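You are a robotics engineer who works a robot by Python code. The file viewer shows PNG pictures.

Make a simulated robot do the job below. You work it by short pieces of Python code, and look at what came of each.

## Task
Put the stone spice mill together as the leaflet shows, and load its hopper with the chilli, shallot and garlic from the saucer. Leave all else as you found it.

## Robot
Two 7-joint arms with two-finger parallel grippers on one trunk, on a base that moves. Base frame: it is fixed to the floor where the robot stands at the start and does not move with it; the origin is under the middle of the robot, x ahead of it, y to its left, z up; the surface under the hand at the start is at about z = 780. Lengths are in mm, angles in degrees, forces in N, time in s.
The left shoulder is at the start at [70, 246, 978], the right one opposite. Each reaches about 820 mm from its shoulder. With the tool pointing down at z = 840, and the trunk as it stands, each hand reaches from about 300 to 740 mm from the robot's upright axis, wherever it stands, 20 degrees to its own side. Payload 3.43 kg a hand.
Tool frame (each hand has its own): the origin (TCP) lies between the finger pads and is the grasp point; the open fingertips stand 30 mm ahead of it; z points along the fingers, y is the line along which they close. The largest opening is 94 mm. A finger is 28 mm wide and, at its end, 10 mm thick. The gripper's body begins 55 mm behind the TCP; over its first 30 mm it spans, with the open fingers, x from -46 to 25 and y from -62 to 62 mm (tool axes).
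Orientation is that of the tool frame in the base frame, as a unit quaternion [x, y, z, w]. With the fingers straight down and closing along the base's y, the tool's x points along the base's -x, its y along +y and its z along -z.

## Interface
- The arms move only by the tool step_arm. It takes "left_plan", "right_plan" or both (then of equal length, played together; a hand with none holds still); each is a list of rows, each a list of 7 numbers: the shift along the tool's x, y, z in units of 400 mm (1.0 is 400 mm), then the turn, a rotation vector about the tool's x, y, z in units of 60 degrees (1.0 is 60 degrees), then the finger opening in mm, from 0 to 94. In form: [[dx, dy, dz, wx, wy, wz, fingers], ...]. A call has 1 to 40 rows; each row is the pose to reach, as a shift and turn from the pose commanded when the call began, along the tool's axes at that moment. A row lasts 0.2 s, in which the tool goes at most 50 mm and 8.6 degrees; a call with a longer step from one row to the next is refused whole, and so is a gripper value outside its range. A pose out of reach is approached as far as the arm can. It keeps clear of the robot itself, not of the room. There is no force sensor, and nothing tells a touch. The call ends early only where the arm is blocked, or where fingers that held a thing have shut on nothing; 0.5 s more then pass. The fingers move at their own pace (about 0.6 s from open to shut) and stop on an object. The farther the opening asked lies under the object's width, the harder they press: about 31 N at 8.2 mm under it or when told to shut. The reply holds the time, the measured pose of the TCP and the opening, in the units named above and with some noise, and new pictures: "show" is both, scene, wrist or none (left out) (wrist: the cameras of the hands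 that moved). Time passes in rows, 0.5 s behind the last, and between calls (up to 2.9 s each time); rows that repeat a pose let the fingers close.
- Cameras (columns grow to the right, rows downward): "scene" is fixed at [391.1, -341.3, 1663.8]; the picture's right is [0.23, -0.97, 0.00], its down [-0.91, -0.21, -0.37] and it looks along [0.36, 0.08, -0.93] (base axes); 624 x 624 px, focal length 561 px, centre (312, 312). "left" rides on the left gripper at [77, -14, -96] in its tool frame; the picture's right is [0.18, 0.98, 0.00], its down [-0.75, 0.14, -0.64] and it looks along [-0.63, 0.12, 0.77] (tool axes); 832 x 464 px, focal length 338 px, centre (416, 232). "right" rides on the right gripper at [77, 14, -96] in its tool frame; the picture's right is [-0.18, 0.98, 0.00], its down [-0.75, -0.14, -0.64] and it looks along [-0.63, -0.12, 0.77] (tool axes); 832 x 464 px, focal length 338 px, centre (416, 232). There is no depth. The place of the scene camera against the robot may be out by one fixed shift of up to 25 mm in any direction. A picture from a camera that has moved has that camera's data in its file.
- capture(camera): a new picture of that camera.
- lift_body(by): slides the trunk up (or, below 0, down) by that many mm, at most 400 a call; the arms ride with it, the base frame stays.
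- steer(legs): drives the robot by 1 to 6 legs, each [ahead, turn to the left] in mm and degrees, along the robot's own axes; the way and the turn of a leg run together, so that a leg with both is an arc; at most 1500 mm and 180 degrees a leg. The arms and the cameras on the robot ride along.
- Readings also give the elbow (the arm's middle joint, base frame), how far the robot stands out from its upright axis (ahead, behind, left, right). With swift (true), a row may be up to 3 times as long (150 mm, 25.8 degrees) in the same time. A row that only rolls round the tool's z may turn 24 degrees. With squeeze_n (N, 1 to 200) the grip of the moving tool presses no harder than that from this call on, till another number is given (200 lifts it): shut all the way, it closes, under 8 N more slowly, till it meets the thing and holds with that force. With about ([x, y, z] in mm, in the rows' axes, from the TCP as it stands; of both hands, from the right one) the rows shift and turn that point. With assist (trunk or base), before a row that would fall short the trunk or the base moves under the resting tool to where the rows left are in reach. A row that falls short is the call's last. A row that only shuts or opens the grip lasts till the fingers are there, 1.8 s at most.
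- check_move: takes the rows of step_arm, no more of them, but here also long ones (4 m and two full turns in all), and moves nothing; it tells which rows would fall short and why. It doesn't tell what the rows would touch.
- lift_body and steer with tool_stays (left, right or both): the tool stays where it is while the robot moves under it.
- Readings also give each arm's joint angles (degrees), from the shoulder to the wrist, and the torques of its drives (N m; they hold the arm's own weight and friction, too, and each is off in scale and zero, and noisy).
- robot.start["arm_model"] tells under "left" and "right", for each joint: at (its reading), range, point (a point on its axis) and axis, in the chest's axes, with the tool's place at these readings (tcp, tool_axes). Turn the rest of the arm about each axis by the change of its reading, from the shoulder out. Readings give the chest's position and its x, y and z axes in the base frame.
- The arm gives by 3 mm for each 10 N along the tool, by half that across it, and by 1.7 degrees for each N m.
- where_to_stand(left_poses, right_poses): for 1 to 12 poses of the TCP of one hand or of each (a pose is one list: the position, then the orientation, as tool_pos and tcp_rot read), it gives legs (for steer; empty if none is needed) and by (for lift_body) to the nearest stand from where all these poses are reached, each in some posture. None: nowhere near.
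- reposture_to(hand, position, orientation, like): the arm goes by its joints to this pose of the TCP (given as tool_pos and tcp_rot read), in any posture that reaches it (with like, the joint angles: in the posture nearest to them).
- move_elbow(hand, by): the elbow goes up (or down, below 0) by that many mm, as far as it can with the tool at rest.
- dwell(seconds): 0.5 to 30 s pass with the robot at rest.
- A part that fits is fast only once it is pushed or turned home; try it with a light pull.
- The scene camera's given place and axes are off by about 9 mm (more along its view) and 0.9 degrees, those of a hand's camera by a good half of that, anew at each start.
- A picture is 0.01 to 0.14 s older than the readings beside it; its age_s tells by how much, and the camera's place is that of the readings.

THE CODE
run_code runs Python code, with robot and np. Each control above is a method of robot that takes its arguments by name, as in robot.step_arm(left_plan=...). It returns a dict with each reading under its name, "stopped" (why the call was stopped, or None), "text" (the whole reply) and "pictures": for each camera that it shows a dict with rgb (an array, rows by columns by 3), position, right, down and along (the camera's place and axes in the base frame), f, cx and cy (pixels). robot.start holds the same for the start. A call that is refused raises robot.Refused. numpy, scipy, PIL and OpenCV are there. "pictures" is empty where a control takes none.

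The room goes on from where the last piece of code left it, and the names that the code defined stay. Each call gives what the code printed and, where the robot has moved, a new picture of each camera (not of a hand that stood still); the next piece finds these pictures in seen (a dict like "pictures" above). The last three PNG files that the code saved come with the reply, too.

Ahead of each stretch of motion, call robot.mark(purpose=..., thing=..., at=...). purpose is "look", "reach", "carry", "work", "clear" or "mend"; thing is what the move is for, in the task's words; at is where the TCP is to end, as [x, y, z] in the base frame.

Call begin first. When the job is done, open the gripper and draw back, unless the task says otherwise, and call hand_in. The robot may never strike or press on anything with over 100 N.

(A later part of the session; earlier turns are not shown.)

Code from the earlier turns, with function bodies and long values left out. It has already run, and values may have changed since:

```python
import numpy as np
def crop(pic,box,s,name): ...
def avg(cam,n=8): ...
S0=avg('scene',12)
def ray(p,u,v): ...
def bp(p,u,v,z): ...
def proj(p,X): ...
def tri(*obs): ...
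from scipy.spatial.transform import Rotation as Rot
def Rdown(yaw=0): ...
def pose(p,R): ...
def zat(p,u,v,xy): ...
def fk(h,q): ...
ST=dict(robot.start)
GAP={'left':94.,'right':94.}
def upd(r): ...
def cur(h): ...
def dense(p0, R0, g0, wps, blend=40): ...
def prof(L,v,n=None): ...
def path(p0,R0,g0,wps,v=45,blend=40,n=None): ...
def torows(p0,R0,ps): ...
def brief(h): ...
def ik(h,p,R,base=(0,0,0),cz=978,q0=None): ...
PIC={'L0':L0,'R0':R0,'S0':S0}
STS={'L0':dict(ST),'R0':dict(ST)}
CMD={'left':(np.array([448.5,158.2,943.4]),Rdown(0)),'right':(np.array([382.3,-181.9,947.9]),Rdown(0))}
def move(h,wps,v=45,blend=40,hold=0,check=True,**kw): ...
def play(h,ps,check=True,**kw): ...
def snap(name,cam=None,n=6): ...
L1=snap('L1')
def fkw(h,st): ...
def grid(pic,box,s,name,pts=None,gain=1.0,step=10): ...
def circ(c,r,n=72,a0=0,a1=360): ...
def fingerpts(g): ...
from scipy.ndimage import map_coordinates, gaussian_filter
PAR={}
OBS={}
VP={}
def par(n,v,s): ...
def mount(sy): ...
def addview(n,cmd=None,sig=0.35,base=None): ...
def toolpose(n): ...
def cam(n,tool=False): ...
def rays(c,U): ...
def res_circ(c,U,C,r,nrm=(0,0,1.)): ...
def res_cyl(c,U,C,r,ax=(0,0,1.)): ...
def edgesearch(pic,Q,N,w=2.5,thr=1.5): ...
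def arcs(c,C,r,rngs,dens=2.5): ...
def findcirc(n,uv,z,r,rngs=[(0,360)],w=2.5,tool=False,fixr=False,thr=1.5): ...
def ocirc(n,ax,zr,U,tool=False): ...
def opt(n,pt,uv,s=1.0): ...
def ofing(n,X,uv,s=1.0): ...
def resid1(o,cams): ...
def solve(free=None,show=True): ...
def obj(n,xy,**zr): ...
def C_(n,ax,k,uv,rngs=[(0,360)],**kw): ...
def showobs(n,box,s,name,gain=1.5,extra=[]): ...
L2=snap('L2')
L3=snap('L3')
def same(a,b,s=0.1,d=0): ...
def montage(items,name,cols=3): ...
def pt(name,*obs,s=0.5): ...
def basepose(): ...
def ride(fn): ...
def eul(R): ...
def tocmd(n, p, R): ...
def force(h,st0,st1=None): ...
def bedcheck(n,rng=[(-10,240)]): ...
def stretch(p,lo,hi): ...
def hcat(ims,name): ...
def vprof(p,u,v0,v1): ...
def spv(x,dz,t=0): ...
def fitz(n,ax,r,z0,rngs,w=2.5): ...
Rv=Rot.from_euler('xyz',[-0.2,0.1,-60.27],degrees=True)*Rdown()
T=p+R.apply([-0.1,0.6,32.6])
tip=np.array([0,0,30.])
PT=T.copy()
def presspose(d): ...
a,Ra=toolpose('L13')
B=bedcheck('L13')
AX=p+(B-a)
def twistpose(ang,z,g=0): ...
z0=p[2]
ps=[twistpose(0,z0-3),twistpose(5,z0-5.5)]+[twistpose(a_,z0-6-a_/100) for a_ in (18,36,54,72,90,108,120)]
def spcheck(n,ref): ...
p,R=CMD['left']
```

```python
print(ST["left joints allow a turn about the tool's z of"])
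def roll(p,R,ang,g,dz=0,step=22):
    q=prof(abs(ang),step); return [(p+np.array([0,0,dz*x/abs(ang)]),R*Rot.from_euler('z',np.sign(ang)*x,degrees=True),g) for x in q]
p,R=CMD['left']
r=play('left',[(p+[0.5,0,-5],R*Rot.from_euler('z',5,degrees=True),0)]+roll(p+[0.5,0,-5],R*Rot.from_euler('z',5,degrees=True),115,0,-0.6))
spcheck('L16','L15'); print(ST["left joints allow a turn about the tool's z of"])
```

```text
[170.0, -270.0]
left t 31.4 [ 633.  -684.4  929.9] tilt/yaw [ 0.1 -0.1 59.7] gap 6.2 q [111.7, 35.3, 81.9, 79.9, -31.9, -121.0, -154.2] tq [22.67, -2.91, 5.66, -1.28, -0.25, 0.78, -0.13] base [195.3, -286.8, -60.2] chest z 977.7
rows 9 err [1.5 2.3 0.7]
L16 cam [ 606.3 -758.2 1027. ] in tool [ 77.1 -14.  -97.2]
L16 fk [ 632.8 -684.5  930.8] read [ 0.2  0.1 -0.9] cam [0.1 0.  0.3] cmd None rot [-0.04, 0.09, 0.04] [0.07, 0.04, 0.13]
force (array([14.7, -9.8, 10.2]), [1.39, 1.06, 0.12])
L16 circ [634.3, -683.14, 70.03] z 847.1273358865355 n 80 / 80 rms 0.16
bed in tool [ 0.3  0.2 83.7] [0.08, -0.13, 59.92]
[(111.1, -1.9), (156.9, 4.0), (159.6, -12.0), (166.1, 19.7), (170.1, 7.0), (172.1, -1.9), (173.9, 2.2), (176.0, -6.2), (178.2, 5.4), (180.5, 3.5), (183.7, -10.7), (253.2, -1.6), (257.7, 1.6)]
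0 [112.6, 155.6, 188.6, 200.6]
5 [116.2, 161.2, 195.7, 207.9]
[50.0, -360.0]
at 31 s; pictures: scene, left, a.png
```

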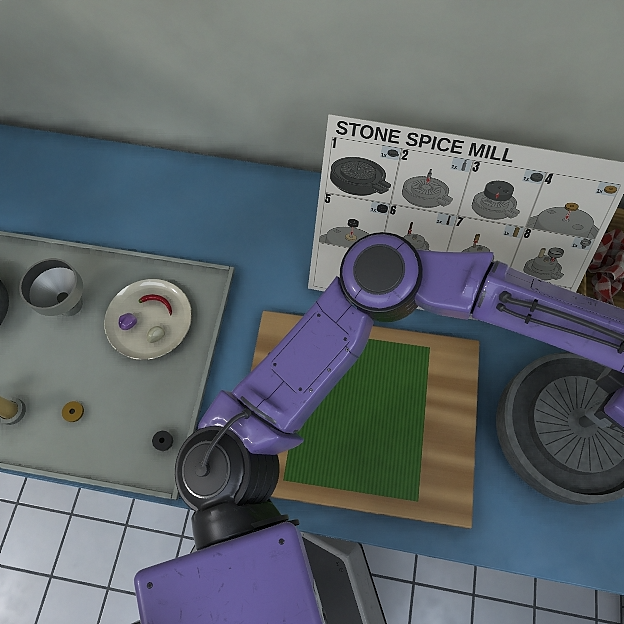

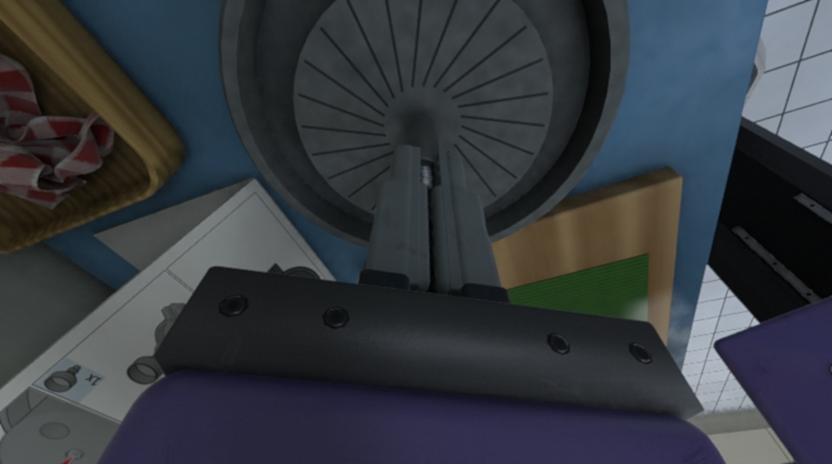

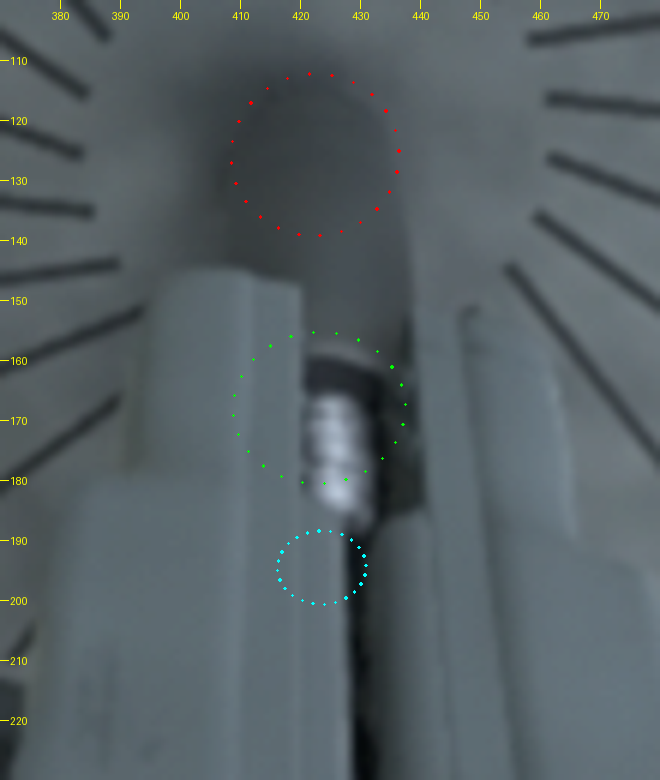

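```python
def bedobs(n):
    y=eul(toolpose(n)[1])[2]; C_(n,'bed','f',None,[(y+50,y+300)],w=5)
for n in('L6','L10','L12','L15','L16'): bedobs(n)
par('fing',[0,0],[1.5,1.0])
def ofing2(n,sx,y,uv,s=1.2):
    OBS[(n,sx,y,'f2')]=('x','-',lambda:(proj(cam(n,True),[13.7*sx+PAR['fing'][0],y,30+PAR['fing'][1]])-uv)/s,('m'+n[0],'fing'))
for k in [k for k in OBS if k[-1]=='f']:
    o=OBS.pop(k); ofing2(k[0],int(np.sign(k[1][0])),k[1][1],o[2])
solve(show=['mL','mR','mS','bed','fing','vL1','b1','sph'])
for n in('L10','L12','L15','L16'):
    a,Ra=toolpose(n); print(n,Ra.inv().apply(np.r_[PAR['bed'],900]-a).round(2).tolist(),a.round(1),eul(Ra))
print(CMD['left'][0],eul(CMD['left'][1]))
```

```text
L6 circ [633.84, -686.45, 69.91] z 847.1273358865355 n 84 / 84 rms 0.18
L10 circ [634.18, -686.46, 69.44] z 847.1273358865355 n 85 / 85 rms 0.17
L12 circ [635.31, -686.13, 70.12] z 847.1273358865355 n 76 / 76 rms 0.14
L15 circ [632.02, -685.37, 70.04] z 847.1273358865355 n 80 / 80 rms 0.13
L16 circ [634.29, -683.15, 70.03] z 847.1273358865355 n 80 / 80 rms 0.16
mL [1.4, -2.56, -2.17, -0.69, -0.22, -0.51] +- [0.45, 0.26, 1.03, 0.08, 0.07, 0.06]
mR [-2.42, -3.08, 5.24, -0.12, -0.01, 0.06] +- [0.6, 0.48, 1.07, 0.11, 0.16, 0.08]
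mS [3.45, 3.57, 1.79, 0.39, 0.15, 0.46] +- [3.77, 3.96, 2.43, 0.26, 0.21, 0.09]
vL1 [0.19, 0.05, 0.19, 0.0, -0.0, -0.02] +- [0.24, 0.24, 0.25, 0.04, 0.05, 0.04]
sph [462.11, 343.24] +- [0.44, 0.3]
sph_o [797.52, 15.99] +- [1.17, 0.07]
sph_i [797.97, 9.75] +- [1.17, 0.08]
bed [633.27, -687.9] +- [1.3, 1.97]
bed_f [846.82, 70.31] +- [1.16, 0.24]
bed_ro [841.93, 110.0] +- [1.16, 10.0]
bed_ri [841.93, 100.13] +- [1.16, 0.33]
b1 [1.07, -1.83, 0.05] +- [2.06, 2.53, 0.26]
bed_p [862.99, 2.97] +- [1.22, 0.07]
bed_pb [846.82, 3.8] +- [1.16, 10.0]
vL10 [-0.0, 0.35, 0.87, 0.01, -0.01, -0.0] +- [0.17, 0.17, 0.2, 0.05, 0.05, 0.05]
vL11 [0.0, 0.0, 0.0, 0.0, 0.0, 0.0] +- [0.35, 0.35, 0.35, 0.05, 0.05, 0.05]
vL12 [-0.56, -0.52, -0.33, -0.02, 0.02, 0.0] +- [0.17, 0.18, 0.19, 0.05, 0.05, 0.05]
vL13 [0.0, 0.0, 0.0, 0.0, 0.0, 0.0] +- [0.35, 0.35, 0.35, 0.05, 0.05, 0.05]
vL14 [0.0, 0.0, 0.0, 0.0, 0.0, 0.0] +- [0.35, 0.35, 0.35, 0.05, 0.05, 0.05]
vL15 [-0.18, 0.15, -0.13, 0.01, 0.01, 0.0] +- [0.26, 0.24, 0.18, 0.05, 0.05, 0.05]
vL16 [0.15, -0.28, -0.12, -0.01, -0.0, 0.0] +- [0.24, 0.27, 0.18, 0.05, 0.05, 0.05]
fing [1.9, -0.27] +- [0.45, 0.9]
bad []
L10 [0.7, 0.14, -2.26] [ 633.5 -688.6  897.7] [0.19, -0.11, -60.23]
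L12 [1.8, 0.44, 30.85] [ 633.8 -689.7  930.8] [-0.11, 0.03, -60.38]
L15 [2.25, 0.08, 31.06] [ 631.3 -687.8  931.1] [-0.06, -0.57, 179.67]
L16 [2.13, 0.09, 30.6] [ 634.4 -686.2  930.6] [0.07, -0.12, 59.81]
[ 631.5 -686.7  929.2] [0.0, 0.0, 59.73]
at 31 s; pictures: none, as the robot has not moved
```

```python
p,R=CMD['left']; p1=np.array([631.8,-686.5,p[2]])
ps=[(p,R,32)]+roll(p1,R,-330,32,908-p[2],23.5)
ps+=[ps[-1][:2]+(0,)]
robot.mark(purpose='work',thing='spindle',at=[631.8,-686.5,906])
p0,R0_=CMD['left']; rows=torows(p0,R0_,ps); print([round(r[5],2) for r in rows]); print(robot.check_move(left_plan=rows)['text'])
def torows(p0,R0,ps):
    out=[]; prev=np.zeros(3)
    for p,R,g in ps:
        w=np.degrees((R0.inv()*R).as_rotvec()); n=np.linalg.norm(w)
        if n>1e-6:
            w=min([w*(n+360*k)/n for k in(-1,0,1)],key=lambda x:np.linalg.norm(x-prev))
        prev=w; out.append([float(x) for x in np.r_[R0.inv().apply(p-p0)/400,w/60,np.clip(g,0,94)]])
    return out
rows=torows(p0,R0_,ps); print([round(r[5],2) for r in rows])
r=play('left',ps)
p,R=CMD['left']; st=dict(ST)
r=play('left',roll(p,R,330,0,-2.2,23.5))
spcheck('L17','L16'); print(ST["left joints allow a turn about the tool's z of"])
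```

```text
[0.0, -0.15, -0.44, -0.81, -1.18, -1.55, -1.92, -2.29, -2.66, 2.98, 2.61, 2.24, 1.87, 1.5, 1.13, 0.82, 0.61, 0.5, 0.5]
left hand would fall short: row 10, 11, 12, 13, 14, 15, 16 (row 10: joint 6, 7 at its end (1 is at the shoulder); short by 1.0 mm and 126.0 degrees; another posture of the arm reaches the last pose; with assist the robot looks for a place from which the rows are in reach)
[0.0, -0.15, -0.44, -0.81, -1.18, -1.55, -1.92, -2.29, -2.66, -3.02, -3.39, -3.76, -4.13, -4.5, -4.87, -5.18, -5.39, -5.5, -5.5]
left t 36.2 [ 631.7 -685.9  906. ] tilt/yaw [ 0.   0.5 29.8] gap 15.4 q [148.1, -3.7, 6.9, 82.0, 22.0, -77.7, 119.7] tq [24.83, 1.3, -0.38, -7.55, -0.32, 0.18, -0.15] base [195.3, -286.8, -60.2] chest z 976.6
rows 19 err [-0.1  0.6 -2. ]
left t 40.1 [ 631.4 -686.8  904.7] tilt/yaw [ 0.2 -0.1 59.7] gap 15.4 q [109.2, 36.2, 81.6, 81.7, -35.5, -117.3, -155.8] tq [26.47, -0.45, 6.32, -2.62, -1.41, 0.05, -0.15] base [195.3, -286.8, -60.2] chest z 978.1
rows 17 err [-0.4 -0.3 -1.1]
L17 cam [ 605.8 -759.5 1001.8] in tool [ 75.5 -14.2 -97.3]
L17 fk [ 632.4 -685.8  905.3] read [-1.  -1.  -0.6] cam [-0.1  0.2  0.7] cmd None rot [0.05, -0.1, 0.17] [0.01, -0.02, 0.03]
force (array([-4.5, -1.5, -4.7]), [0.32, 0.31, 0.0])
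L17 circ [633.32, -687.42, 70.19] z 846.819406946061 n 84 / 85 rms 0.17
bed in tool [ 0.1  0.1 58.8] [0.24, -0.06, 59.69]
[(132.7, -2.5), (191.9, 5.5), (194.9, -14.9), (201.3, 22.2), (205.5, -1.4), (208.6, -5.6), (211.1, 7.3), (215.9, -5.4), (220.0, 3.3), (226.2, -1.3), (228.9, 1.3), (230.6, 1.6), (233.2, -22.4), (238.9, -9.6), (250.8, -1.7), (255.5, -4.1)]
0 [136.1, 190.6, 232.3, 244.7]
5 [140.7, 198.0, 242.0, 254.4]
[50.0, -360.0]
at 40 s; pictures: scene, left, a.png
```

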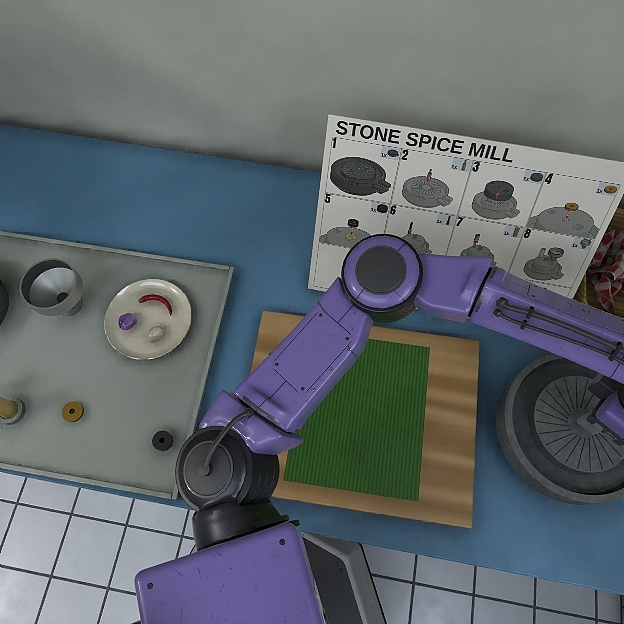

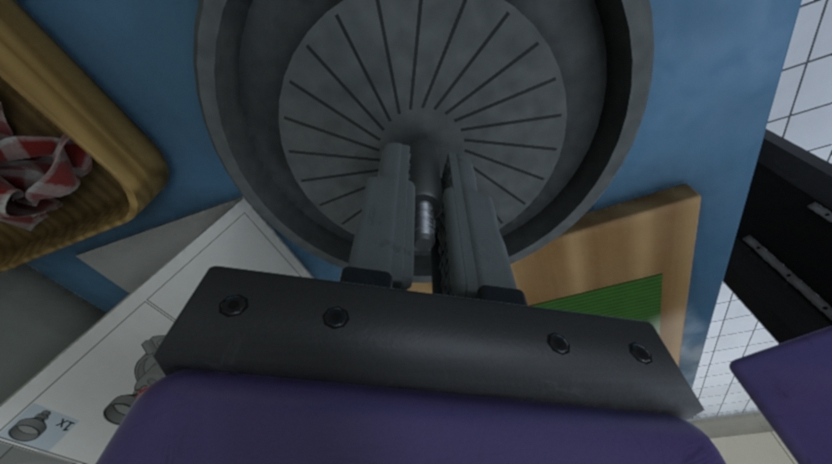

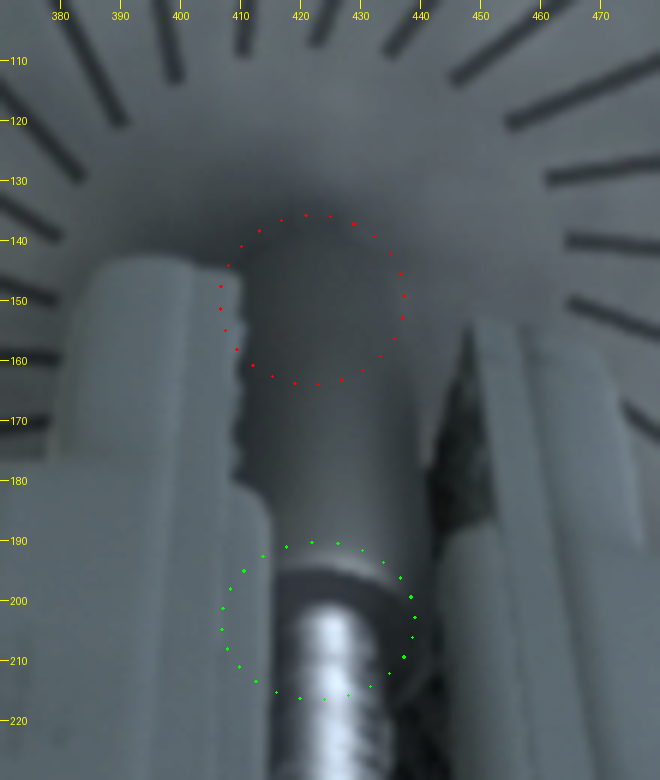

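```python
import io,contextlib
def quiet(f,*a,**k):
    with contextlib.redirect_stdout(io.StringIO()): return f(*a,**k)
def gapof(n):
    a,Ra=toolpose(n); y=eul(Ra)[2]; B=quiet(bedcheck,n,[(y+50,y+300)]); e=[x for x in vprof(PIC[n],424.5,150,260) if x[1]<-10][0][0]
    v=[proj(cam(n),B+[0,0,g+46]+Ra.apply([6.5,0,0]))[1] for g in(0,5)]
    print(n,'edge',e,'gap',round(5*(e-v[0])/(v[1]-v[0]),2),'bed in tool',Ra.inv().apply(B-a).round(2).tolist(),'tq7',STS[n]['left_joint torques'][6])
for n in('L6','L7','L8','L11','L12','L13','L14','L15','L16','L17'): gapof(n)
```

```text
L6 edge 193.9 gap 5.14 bed in tool [1.15, 0.12, 60.29] tq7 -0.09
L7 edge 197.7 gap 5.22 bed in tool [1.45, 0.16, 58.2] tq7 -0.13
L8 edge 198.5 gap 5.24 bed in tool [1.63, 0.16, 57.89] tq7 -0.1
L11 edge 221.2 gap 5.2 bed in tool [0.13, 0.17, 44.58] tq7 -0.03
L12 edge 161.5 gap 5.07 bed in tool [1.78, 0.55, 83.97] tq7 -0.07
L13 edge 159.7 gap 5.2 bed in tool [2.83, 0.54, 84.59] tq7 -0.04
L14 edge 159.4 gap 4.44 bed in tool [2.76, 0.02, 84.19] tq7 -0.14
L15 edge 159.4 gap 4.44 bed in tool [2.78, 0.14, 84.23] tq7 -0.1
L16 edge 159.5 gap 3.76 bed in tool [2.22, 0.03, 83.77] tq7 -0.13
L17 edge 194.8 gap 2.85 bed in tool [0.12, 0.07, 58.8] tq7 -0.15
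at 40 s; pictures: none, as the robot has not moved
```

```python
def quick(n,base='b1'):
    quiet(snap,n,n=10); quiet(addview,n,None,base=base)
p,R=CMD['left']
ps=[(p,R,32)]+roll(p,R,-345,32,0,23.5); ps+=[ps[-1][:2]+(0,)]
r=play('left',ps); quick('L18'); gapof('L18')
p,R=CMD['left']
r=play('left',roll(p,R,345,0,-2,23.5)); quick('L19'); gapof('L19')
print(force('left',STS['L17']))
grid(PIC['L19'],(370,100,480,260),5,'a.png',None,1.8)
```

```text
left t 44.9 [ 632.7 -686.2  905. ] tilt/yaw [ 0.2  0.5 44.9] gap 14.5 q [148.0, -6.5, 4.0, 82.0, 26.2, -77.5, 132.1] tq [24.56, 1.53, -0.9, -7.82, -0.32, 0.44, -0.12] base [195.3, -286.8, -60.2] chest z 977.8
rows 19 err [ 0.9  0.3 -0.8]
L18 edge 195.5 gap 2.89 bed in tool [-0.14, 0.04, 58.05] tq7 -0.12
left t 48.9 [ 631.4 -686.1  903.4] tilt/yaw [ 0.2 -0.1 59.5] gap 14.5 q [110.2, 36.0, 80.1, 81.7, -35.2, -116.3, -156.6] tq [26.95, -0.49, 6.57, -3.39, -1.04, 0.19, -0.14] base [195.3, -286.8, -60.2] chest z 975.3
rows 17 err [-0.4  0.4 -0.4]
L19 edge 195.8 gap 1.67 bed in tool [0.23, 0.07, 56.89] tq7 -0.14
(array([-0.9,  1.1, -1.5]), [-0.31, -0.46, -0.02])
at 49 s; pictures: scene, a.png
```

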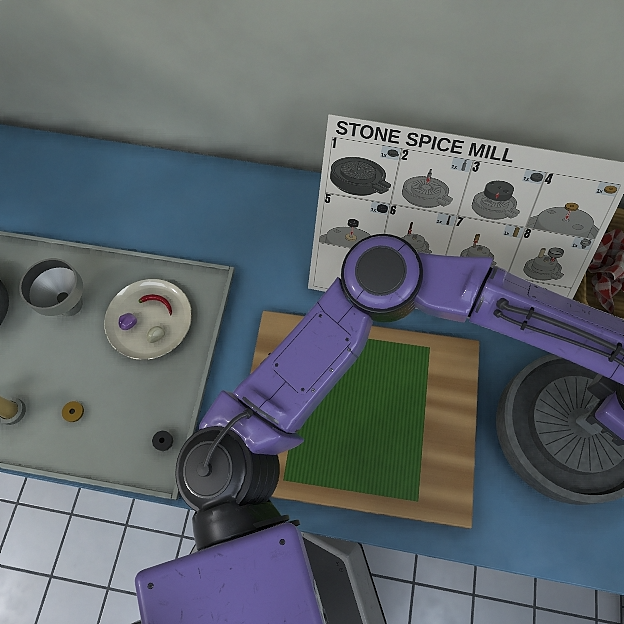

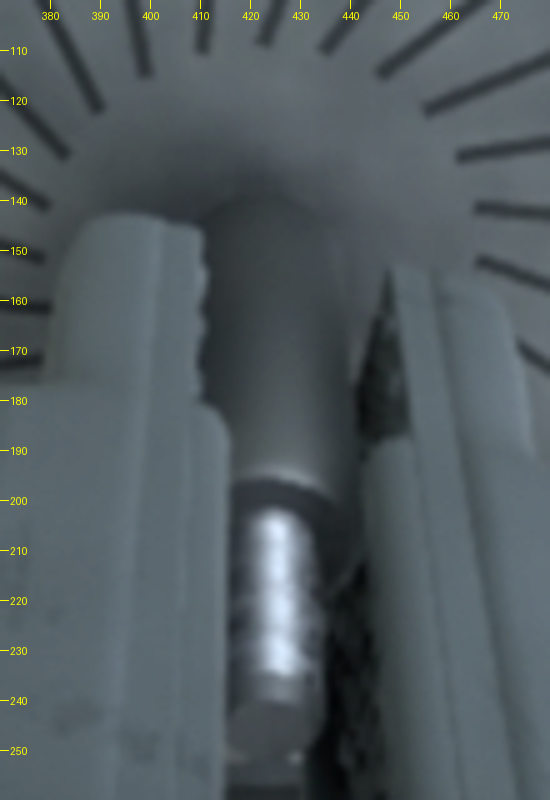

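```python
def stroke(h,back,fwd,go,dz):
    p,R=CMD[h]
    ps=[(p,R,go)]+roll(p,R,-back,go,0,23.5); ps+=[ps[-1][:2]+(0,)]; ps+=roll(*ps[-1][:2],fwd,0,dz,23.5)
    return play(h,ps)
stroke('left',345,345,32,-1.2); quick('L20'); gapof('L20')
stroke('left',345,170,32,-0.5); quick('L21'); gapof('L21')
grid(PIC['L21'],(370,100,480,260),5,'a.png',None,1.8)
```

```text
left t 57.4 [ 631.2 -687.2  901. ] tilt/yaw [ 0.2  0.1 59.8] gap 14.8 q [110.2, 36.3, 79.8, 82.2, -35.6, -115.5, -156.4] tq [25.77, -1.04, 6.11, -2.23, -0.64, 0.02, -0.13] base [195.3, -286.8, -60.2] chest z 975.8
rows 36 err [-0.6 -0.7 -1.6]
L20 edge 196.9 gap 0.58 bed in tool [0.09, 0.08, 54.97] tq7 -0.13
left t 64.5 [ 631.5 -686.   900.1] tilt/yaw [  -0.4   -0.  -124.9] gap 14.8 q [135.8, 23.1, 39.9, 82.1, -16.9, -89.2, -5.1] tq [26.23, -0.54, 4.35, -6.86, -0.55, 0.07, -0.17] base [195.3, -286.8, -60.2] chest z 975.7
rows 29 err [-0.3  0.5 -2. ]
L21 edge 197.0 gap 0.06 bed in tool [0.42, 0.27, 54.03] tq7 -0.17
at 65 s; pictures: scene, left, a.png
```

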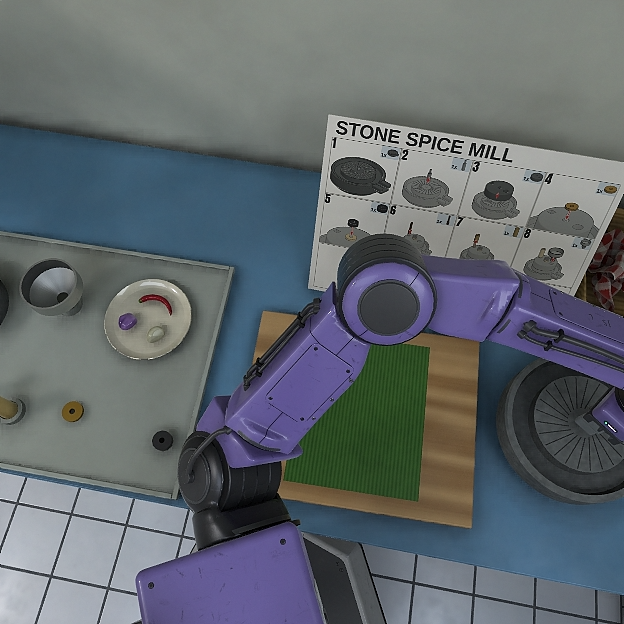

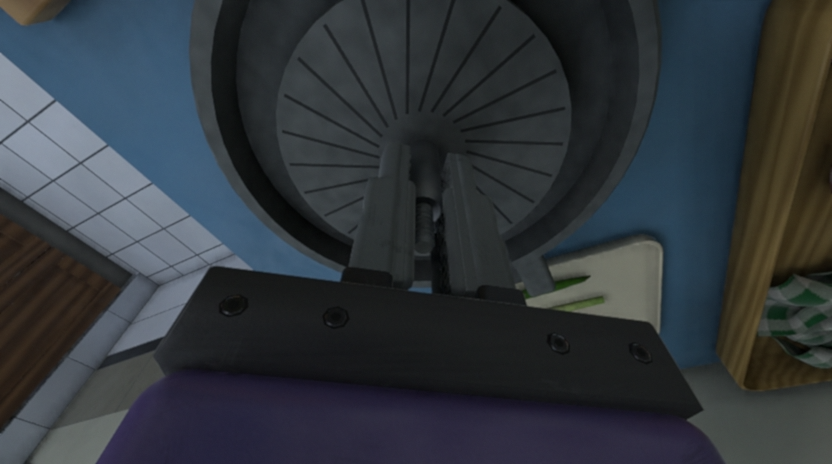

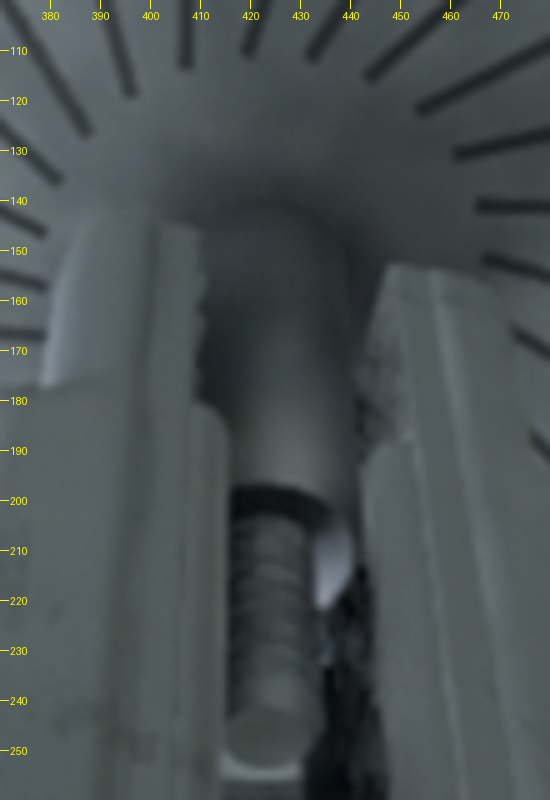

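```python
def bedyaw(n,rng=(0,360)):
    c=cam(n); out=[]
    if n[0]=='S': B=np.r_[PAR['bed'],PAR['bed_f'][0]]
    else:
        y=eul(toolpose(n)[1])[2]; rng=(y+60,y+300); B=quiet(bedcheck,n,[rng])
    t=np.radians(np.arange(rng[0],rng[1],.25)); U=proj(c,B+np.stack([55*np.cos(t),55*np.sin(t),0*t],1))
    g=map_coordinates(c['rgbf'].mean(2),[U[:,1]-.5,U[:,0]-.5],order=1); g=gaussian_filter(g,30)-g
    return round(float(np.degrees(np.angle((g*np.exp(24j*t)).sum()))/24),2)
print([bedyaw(n) for n in('L5','L12','L17','L20','L21')])
p,R=CMD['left']
r=play('left',roll(p,R,45,0,-0.5,15)); quick('L22'); gapof('L22'); print(bedyaw('L22'),eul(CMD['left'][1]),eul(toolpose('L22')[1]))
```

```text
[-2.42, -2.45, -2.52, -2.66, -2.34]
left t 66.0 [ 633.1 -687.2  900.3] tilt/yaw [  -0.1   -0.2 -170.2] gap 15.0 q [128.8, 29.2, 51.9, 82.1, -24.8, -96.6, -42.3] tq [25.01, -1.52, 5.04, -4.7, -0.55, 0.01, -0.18] base [195.3, -286.8, -60.2] chest z 977.0
rows 5 err [ 1.3 -0.7 -1.3]
L22 edge 198.9 gap -0.0 bed in tool [-0.41, 0.23, 54.12] tq7 -0.18
-2.58 [0.0, 0.0, -170.27] [-0.11, -0.26, -170.11]
at 66 s; pictures: scene, left
```

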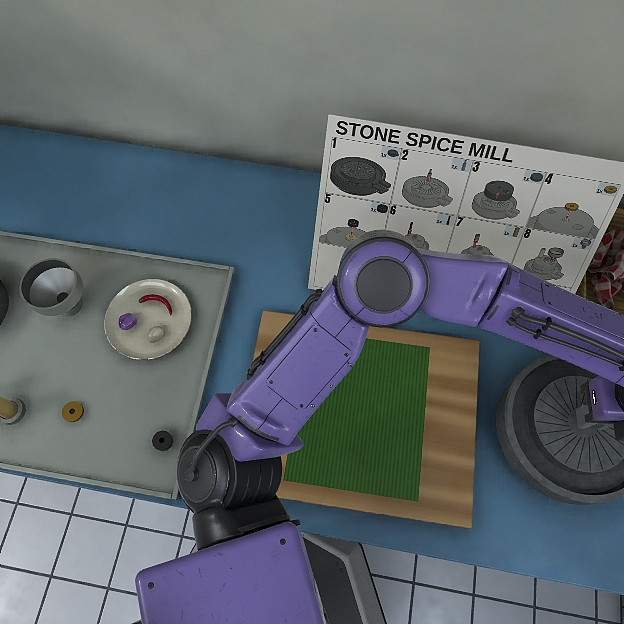

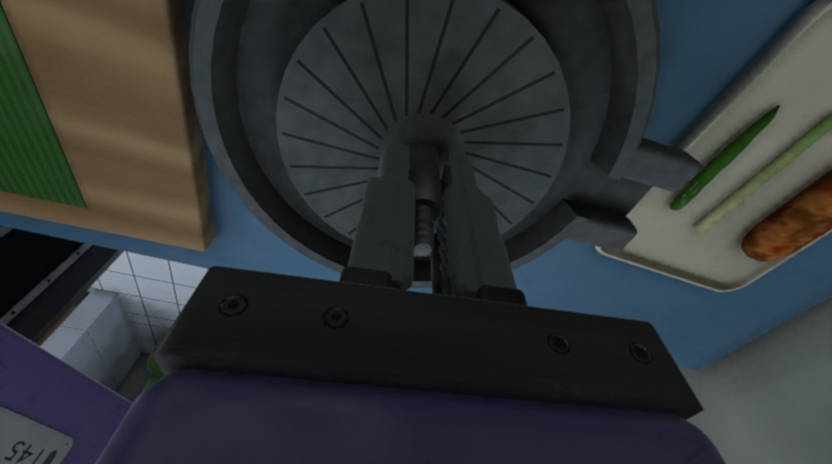

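```python
p,R=CMD['left']
r=play('left',roll(p,R,50,0,0,15)); quick('L23'); gapof('L23'); print(bedyaw('L23'),eul(CMD['left'][1]),eul(toolpose('L23')[1]))
c=cam('L22'); B=quiet(bedcheck,'L22',[(-120,130)])
grid(PIC['L22'],(540,110,740,270),5,'a.png',[proj(c,B+[0,0,-5]+Rot.from_euler('z',-86.6,degrees=True).apply([[x,y,0] for x in range(100,150,5) for y in(-30,-13,13,30)]))],2)
print([bp(cam('L3'),u,v,PAR['ru_t'][0]) for u,v in[(587.5,201),(596.7,208.7),(583.3,218.3),(574.3,211)]],PAR['ru'],PAR['fh'],PAR['ru_t'],PAR['ru_b'],PAR['ru_o'])
```

```text
left t 67.4 [ 631.7 -688.   899.7] tilt/yaw [  0.1  -0.2 140.4] gap 14.5 q [121.6, 33.0, 63.0, 82.0, -30.1, -104.0, -85.2] tq [24.97, -2.5, 5.61, -3.63, -0.34, -0.12, -0.28] base [195.3, -286.8, -60.2] chest z 977.0
rows 5 err [-0.1 -1.5 -1.9]
L23 edge 199.1 gap -0.03 bed in tool [-0.63, 0.08, 54.26] tq7 -0.28
-2.57 [0.0, 0.0, 139.73] [0.1, -0.26, 140.36]
[array([630.5, 352.8, 830.4]), array([637.5, 366.6, 830.4]), array([651.3, 359.6, 830.4]), array([644.3, 346.1, 830.4])] [617.9 311. ] [597.9 271.8] [830.4   8.2] [786.9  69.8] [828.6  69.3]
at 67 s; pictures: scene, left, a.png
```

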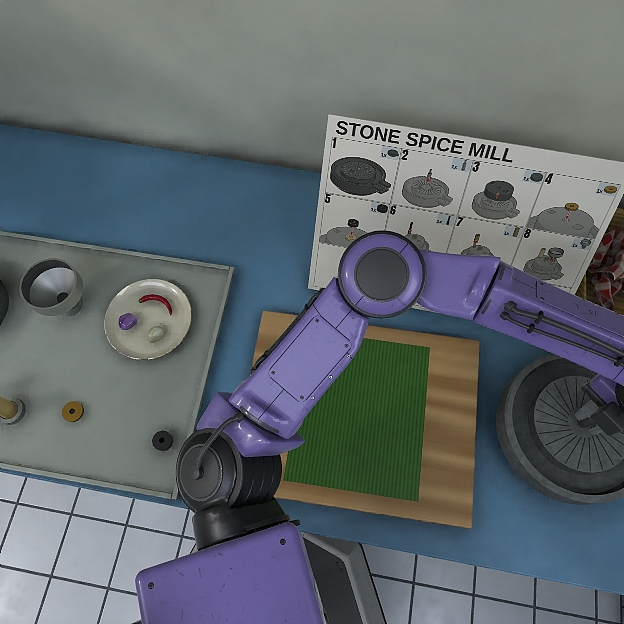

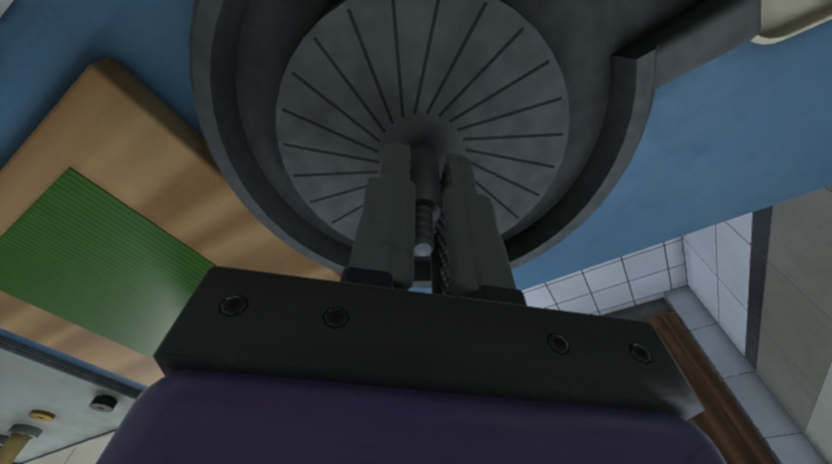

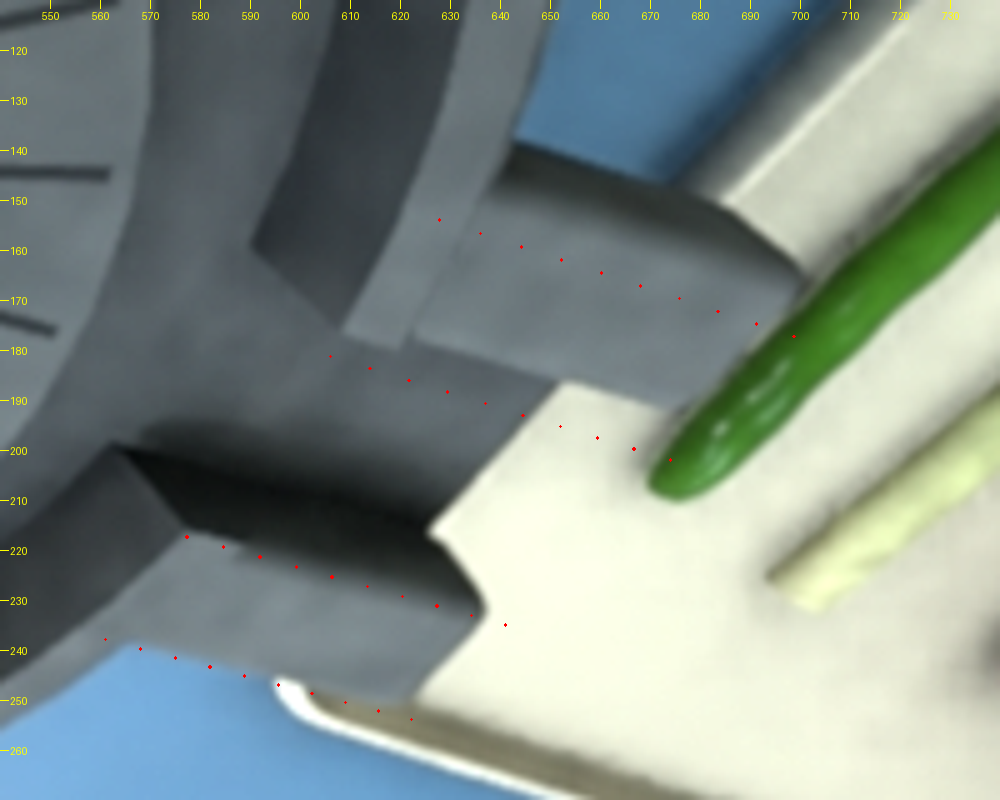

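```python
print('wall right',[bp(cam('R4'),u,v,0) for u,v in[(20,52),(212,106),(413,160)]])
print('shelf foot',bp(cam('L1'),664,90,0),bp(cam('L2'),681,96,0))
print('L21 wall',[bp(cam('L21'),u,v,0) for u,v in[(0,190),(137,277),(152,279),(220,243)]])
print('table corner',bp(cam('L4'),88,251,780),bp(cam('L3'),775,10,780))
hcat([grid(PIC[n],(540,0,832,464),1.8,None,None,1.3,20) for n in('L0','L1','L3')],'a.png')
# hopper
obj('ho',[660,152],t=(868,43),ti=(868,41),m=(846,43))
ex=lambda n:[proj(cam(n),circ([*PAR['ho'],PAR[k][0]],PAR[k][1])) for k in('ho_t','ho_m')]
hcat([grid(L1,(40,240,220,390),4,None,ex('L1'),1.5),grid(S0,(10,250,100,330),7,None,ex('S0'),1.5)],'b.png')
hcat([grid(L2,(0,300,180,464),4,None,ex('L2'),1.5),grid(L3,(300,140,400,260),6,None,ex('L3'),1.5)],'c.png')
```

```text
wall right [array([ -758. , -1214.3,     0. ]), array([ -261. , -1197.6,     0. ]), array([  377.5, -1166.9,     0. ])]
shelf foot [ 567.2 1082.     0. ] [ 566.7 1085.1   -0. ]
L21 wall [array([-985.4, -618. ,    0. ]), array([ -947.4, -1138.5,     0. ]), array([ -896.6, -1174.7,     0. ]), array([ -447.7, -1129.7,     0. ])]
table corner [  437.  -1145.5   780. ] [459.7 441.7 780. ]
at 67 s; pictures: a.png, b.png, c.png
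```

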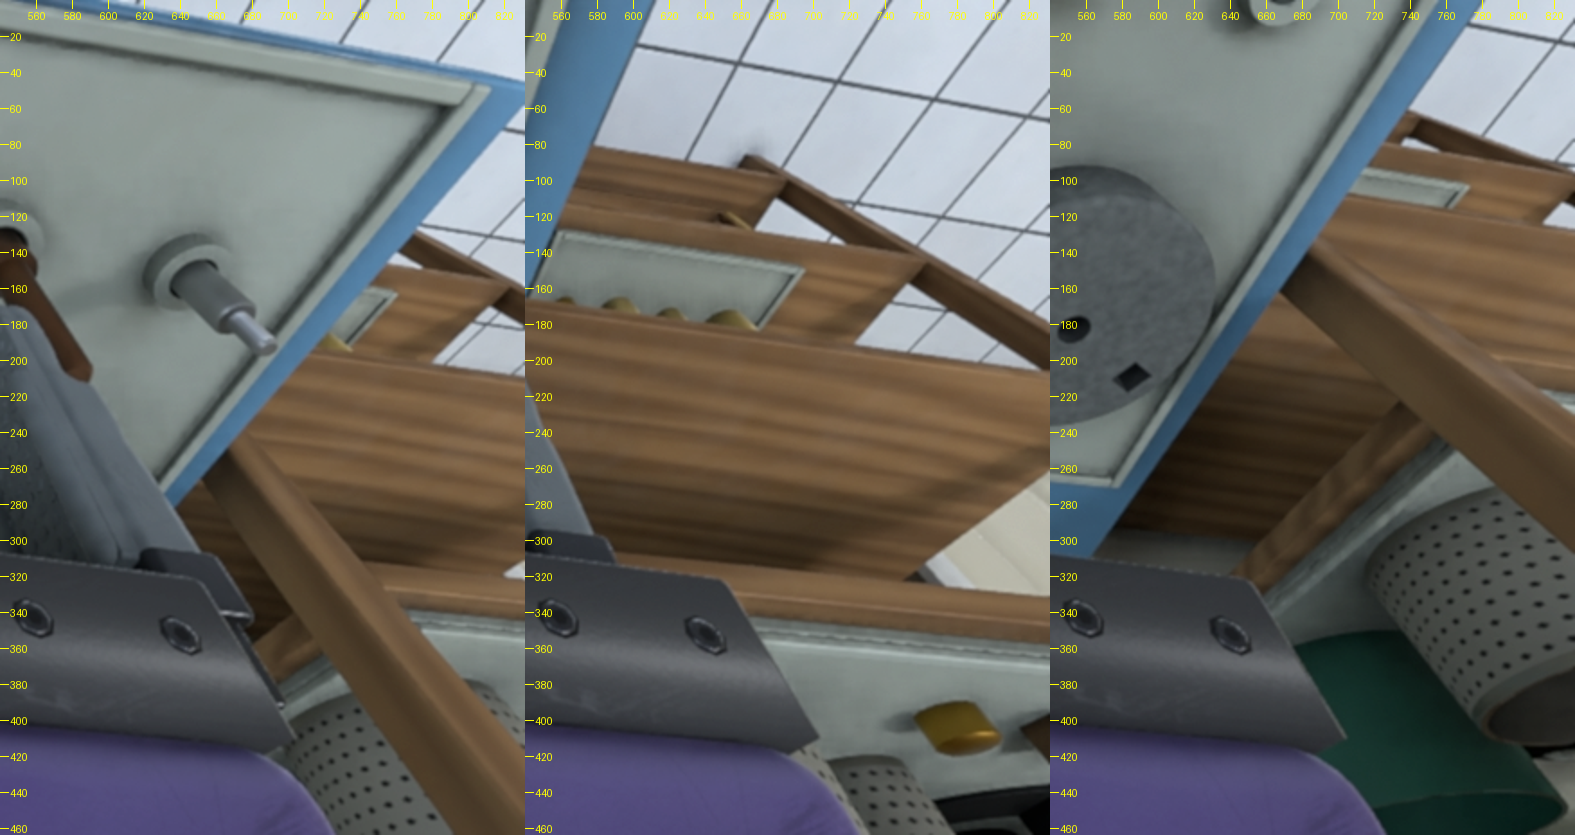

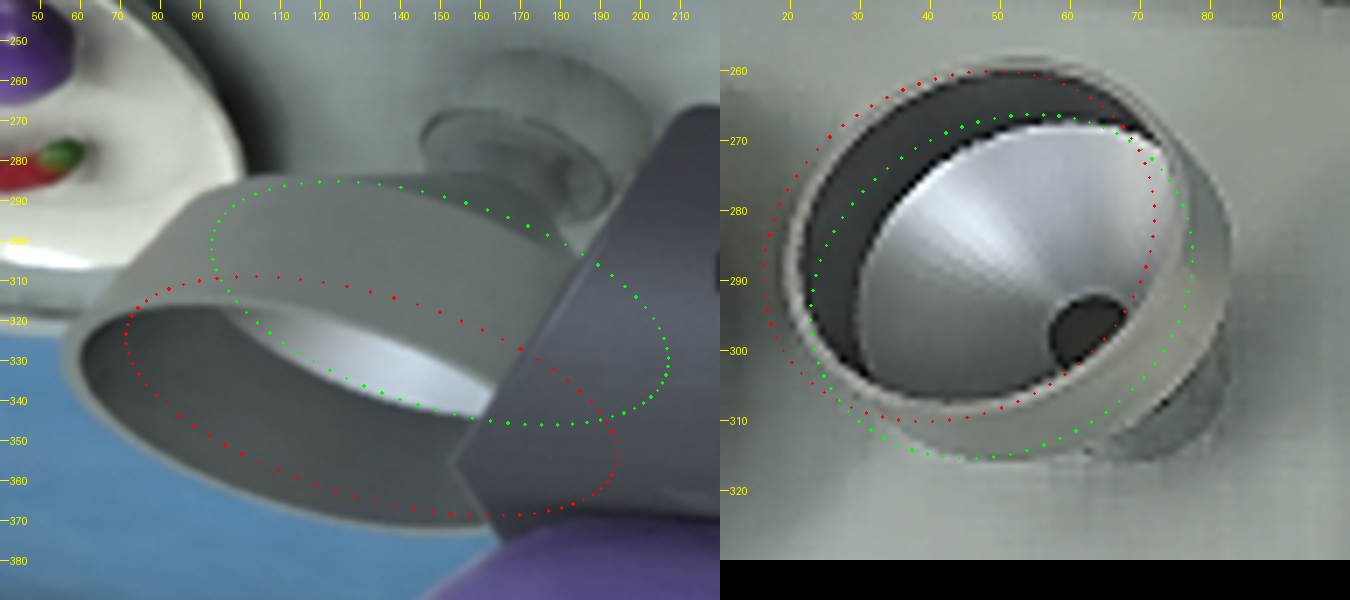

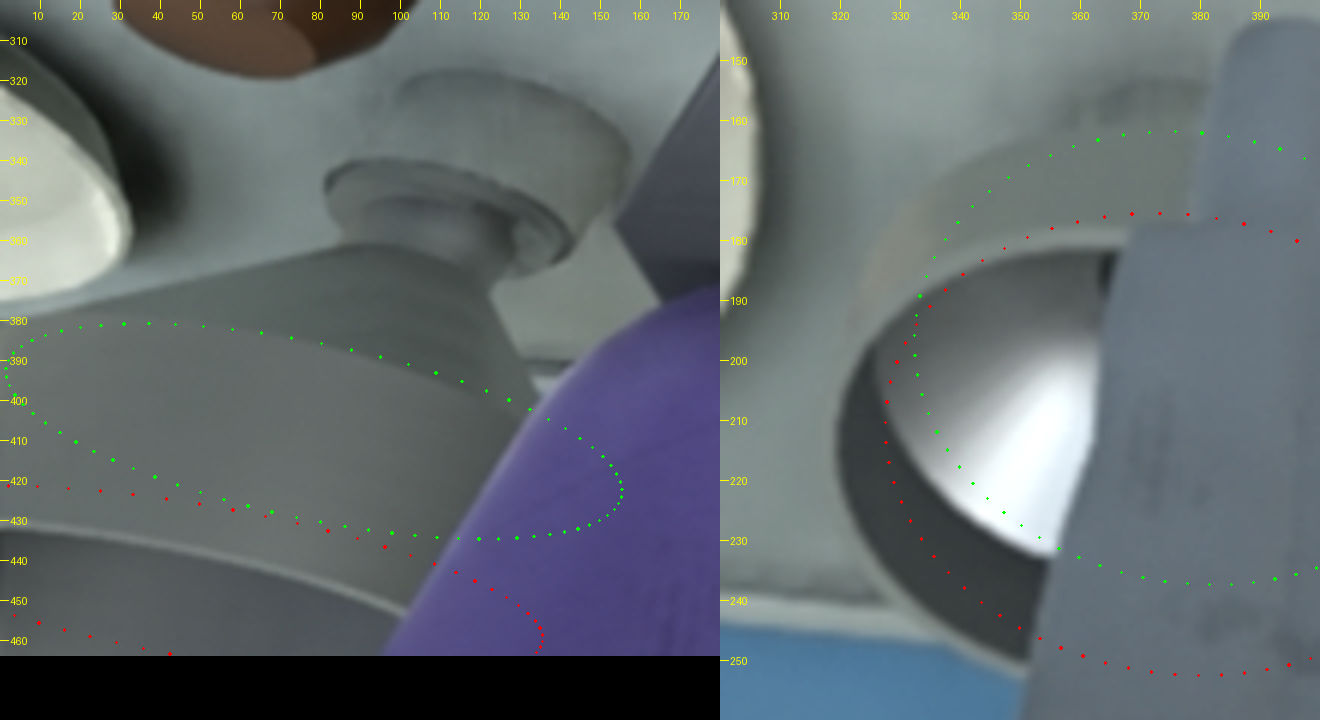

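```python
def bearing(n,u,v):
    o,d=ray(cam(n),u,v); return o[:2],d[:2]/np.linalg.norm(d[:2])
def cross2(a,b):
    t=np.linalg.solve(np.stack([a[1],-b[1]],1),b[0]-a[0]); return a[0]+t[0]*a[1]
E={'L0':[(670,240),(830,428),(653,267),(780,462)],'L3':[(688,132),(830,242),(668,163),(830,298)],'L2':[(562,260),(588,318)]}
for n in E: print(n,cam(n)['position'],[round(float(np.degrees(np.arctan2(*bearing(n,*e)[1][::-1]))),1) for e in E[n]])
for a in(1,3):
    for b in(1,3): print(cross2(bearing('L0',*E['L0'][a]),bearing('L3',*E['L3'][b])))
print('table edge',[bp(cam('L3'),u,v,780) for u,v in[(688,130),(668,163),(565,305)]])
PAR['ho'][:]=[662,145]; PAR['ho_ti'][:]=[872,41.5]; PAR['ho_m'][:]=[843,41.5]
C_('S0','ho','ti',None,[(-10,140)],w=3);C_('L1','ho','ti',None,[(-90,0),(180,270)],w=4);C_('L3','ho','ti',None,[(-110,-30)],w=4);C_('S0','ho','m',None,[(0,130)],w=3);C_('L3','ho','m',None,[(-80,-25)],w=3)
solve(free=['ho','ho_ti','ho_m'])
```

```text
L0 [ 370.1  141.6 1041.9] [58.8, 59.0, 54.4, 53.4]
L3 [ 470.9  153.  1102.6] [72.4, 71.7, 66.7, 67.4]
L2 [384.9 326.7 937.7] [41.5, 41.5]
[586.3 501.1]
[683.5 662.8]
[545.2 377.1]
[588.9 435.8]
table edge [array([561.7, 443.8, 780. ]), array([598.3, 448.6, 780. ]), array([847.2, 455.6, 780. ])]
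S0 circ [662.15, 144.32, 41.02] z 872.0 n 26 / 26 rms 0.12
L1 circ [661.98, 143.61, 40.58] z 872.0 n 54 / 54 rms 0.06
L3 circ [662.1, 143.76, 40.81] z 872.0 n 23 / 23 rms 0.07
S0 circ [662.78, 145.52, 41.15] z 843.0 n 22 / 22 rms 0.1
L3 circ [664.28, 144.01, 41.76] z 843.0 n 15 / 15 rms 0.06
ho [662.15, 143.97] +- [0.12, 0.08]
ho_ti [871.96, 41.0] +- [0.09, 0.09]
ho_m [845.97, 41.03] +- [0.56, 0.32]
bad []
at 67 s; pictures: none, as the robot has not moved
```

```python
def cradle(C,phi,rho,tau=15,h=18,dphi=0):
    out={}
    for hn,s in(('left',1),('right',-1)):
        a=np.radians(phi+90*s); e=np.array([np.cos(a),np.sin(a),0]); t=np.radians(tau); Z=np.array([0,0,1.])
        x=e*np.cos(t)-Z*np.sin(t); z=-Z*np.cos(t)-e*np.sin(t); R=Rot.from_matrix(np.stack([x,np.cross(z,x),z],1))
        out[hn]=(np.array(C,float)+e*rho+Z*h-R.apply([-12,0,30]),R,94)
    return out
def play2(pp,check=True,**kw):
    a={h+'_plan':torows(*CMD[h],pp[h]) for h in pp}
    if check:
        c=robot.check_move(**a)
        if c['text'].count('fall short'): print('CHECK',c['text']); raise RuntimeError('reach')
    r=upd(robot.step_arm(**a,**kw))
    for h in pp: CMD[h]=pp[h][-1][:2]; GAP[h]=pp[h][-1][2]; brief(h); print('  err',fkw(h,ST)[0]-CMD[h][0],'elbow',ST[h+'_elbow'])
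    print('rows',len(pp[h])); return r
def path2(w,v=45,blend=40):
    n=max(len(path(*CMD[h],GAP[h],w[h],v,blend)) for h in w); return {h:path(*CMD[h],GAP[h],w[h],v,blend,n) for h in w}
for C in([618,311,785.5],[600,290,955]):
    cr=cradle(C,60,52)
    for h in cr: print(h,cr[h][0],ik(h,*cr[h][:2],(205,-120,46),1077,[140,20,30,80,-10,-90,0]))
robot.mark(purpose='clear',thing='spindle',at=[632,-686,1000])
p,R=CMD['left']; play('left',[(p,R,40)])
r=ride(lambda:robot.lift_body(by=100))
b,Rb=basepose(); hd=Rb.as_euler('xyz',degrees=True)[2]; C=b+Rb.apply([560,-10,0]); C[2]=950
cr=cradle(C,hd+14,72); print(cr['left'][0],cr['right'][0])
robot.mark(purpose='reach',thing='runner stone',at=[618,311,830])
pp=path2({'left':[cr['left']],'right':[cr['right']]})
r=play2(pp)
```

```text
left [556.2 346.7 829.4] (array([114.8,  14.7,  40.8,  79.7, -27.4, -53.2, -26.1]), np.float64(0.002605301808986552), array([ 223. ,  332.3, 1176.4]))
right [679.8 275.3 829.4] (array([104.3,  10. ,  47.8,  58. , -18.1, -73.2, -55.6]), np.float64(0.003259275558289993), array([ 649.1,  -55.7, 1129.4]))
left [538.2 325.7 998.9] (array([134.3,  19.3,  45.5,  85.7, -15.2, -71.9, -17.4]), np.float64(0.0015006167975796126), array([ 171.1,  308.8, 1257.9]))
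right [661.8 254.3 998.9] (array([123.1,  15.1,  51.9,  66.7,  -8.6, -89.4, -43.6]), np.float64(0.0021768309246692507), array([ 642. ,  -98.4, 1217.8]))
left t 67.9 [ 631.9 -688.1  899.6] tilt/yaw [  0.2  -0.2 139.9] gap 39.6 q [121.5, 33.0, 63.1, 81.9, -30.2, -104.0, -85.7] tq [24.94, -1.76, 5.59, -3.26, -0.26, 0.11, -0.13] base [195.3, -286.8, -60.2] chest z 977.0
rows 1 err [ 0.1 -1.6 -2. ]
left t 69.7 [ 632.7 -686.2 1001.2] tilt/yaw [  0.1  -0.2 139.8] gap 39.6 q [121.2, 33.2, 63.6, 82.0, -30.4, -104.3, -85.4] tq [26.6, -2.02, 5.66, -3.5, -0.15, 0.04, -0.07] base [195.3, -286.8, -60.2] chest z 1076.8
  cmd [ 632.6 -686.4 1001.4] fk [ 632.5 -686.5 1000.1]
right t 69.7 [ 229.3 -709.1 1046.5] tilt/yaw [ -0.1  -0.1 -60.2] gap 94.1 q [169.6, 35.1, 32.1, 122.1, -12.1, -85.9, 69.9] tq [9.15, -2.55, 4.38, -6.47, 0.14, -0.01, 0.12] base [195.3, -286.8, -60.2] chest z 1076.8
  cmd [ 232.  -711.  1047.8] fk [ 230.2 -709.1 1045.5]
chest [197.8, -287.1, 1076.8] [[0.4974, -0.8675, -0.0004], [0.8675, 0.4974, 0.0], [0.0002, -0.0003, 1.0]] stands out [658.0, 272.0, 461.0, 476.0]
[ 533.6 -714.6  993.9] [ 401.8 -841.1  993.9]
left t 73.4 [ 533.6 -714.6  993.2] tilt/yaw [   0.2  -15.2 -136.1] gap 93.7 q [133.0, 24.8, 49.4, 90.9, -21.9, -72.2, -12.8] tq [24.65, -1.15, 4.94, -4.93, 0.0, 0.19, -0.1] base [195.3, -286.8, -60.2] chest z 1076.6
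  err [-0.5  0.5 -0.5] elbow [639.9, -359.7, 1249.5]
right t 73.4 [ 399.8 -839.   991.9] tilt/yaw [  0.2 -14.8  43.8] gap 94.1 q [112.3, 26.5, 71.7, 72.1, -25.2, -98.8, -32.6] tq [18.35, 0.83, 7.44, -3.04, 0.16, 0.33, 0.08] base [195.3, -286.8, -60.2] chest z 1076.6
  err [-2.2  2.8 -2. ] elbow [55.1, -742.6, 1173.7]
rows 16
at 73 s; pictures: scene, right, left
```

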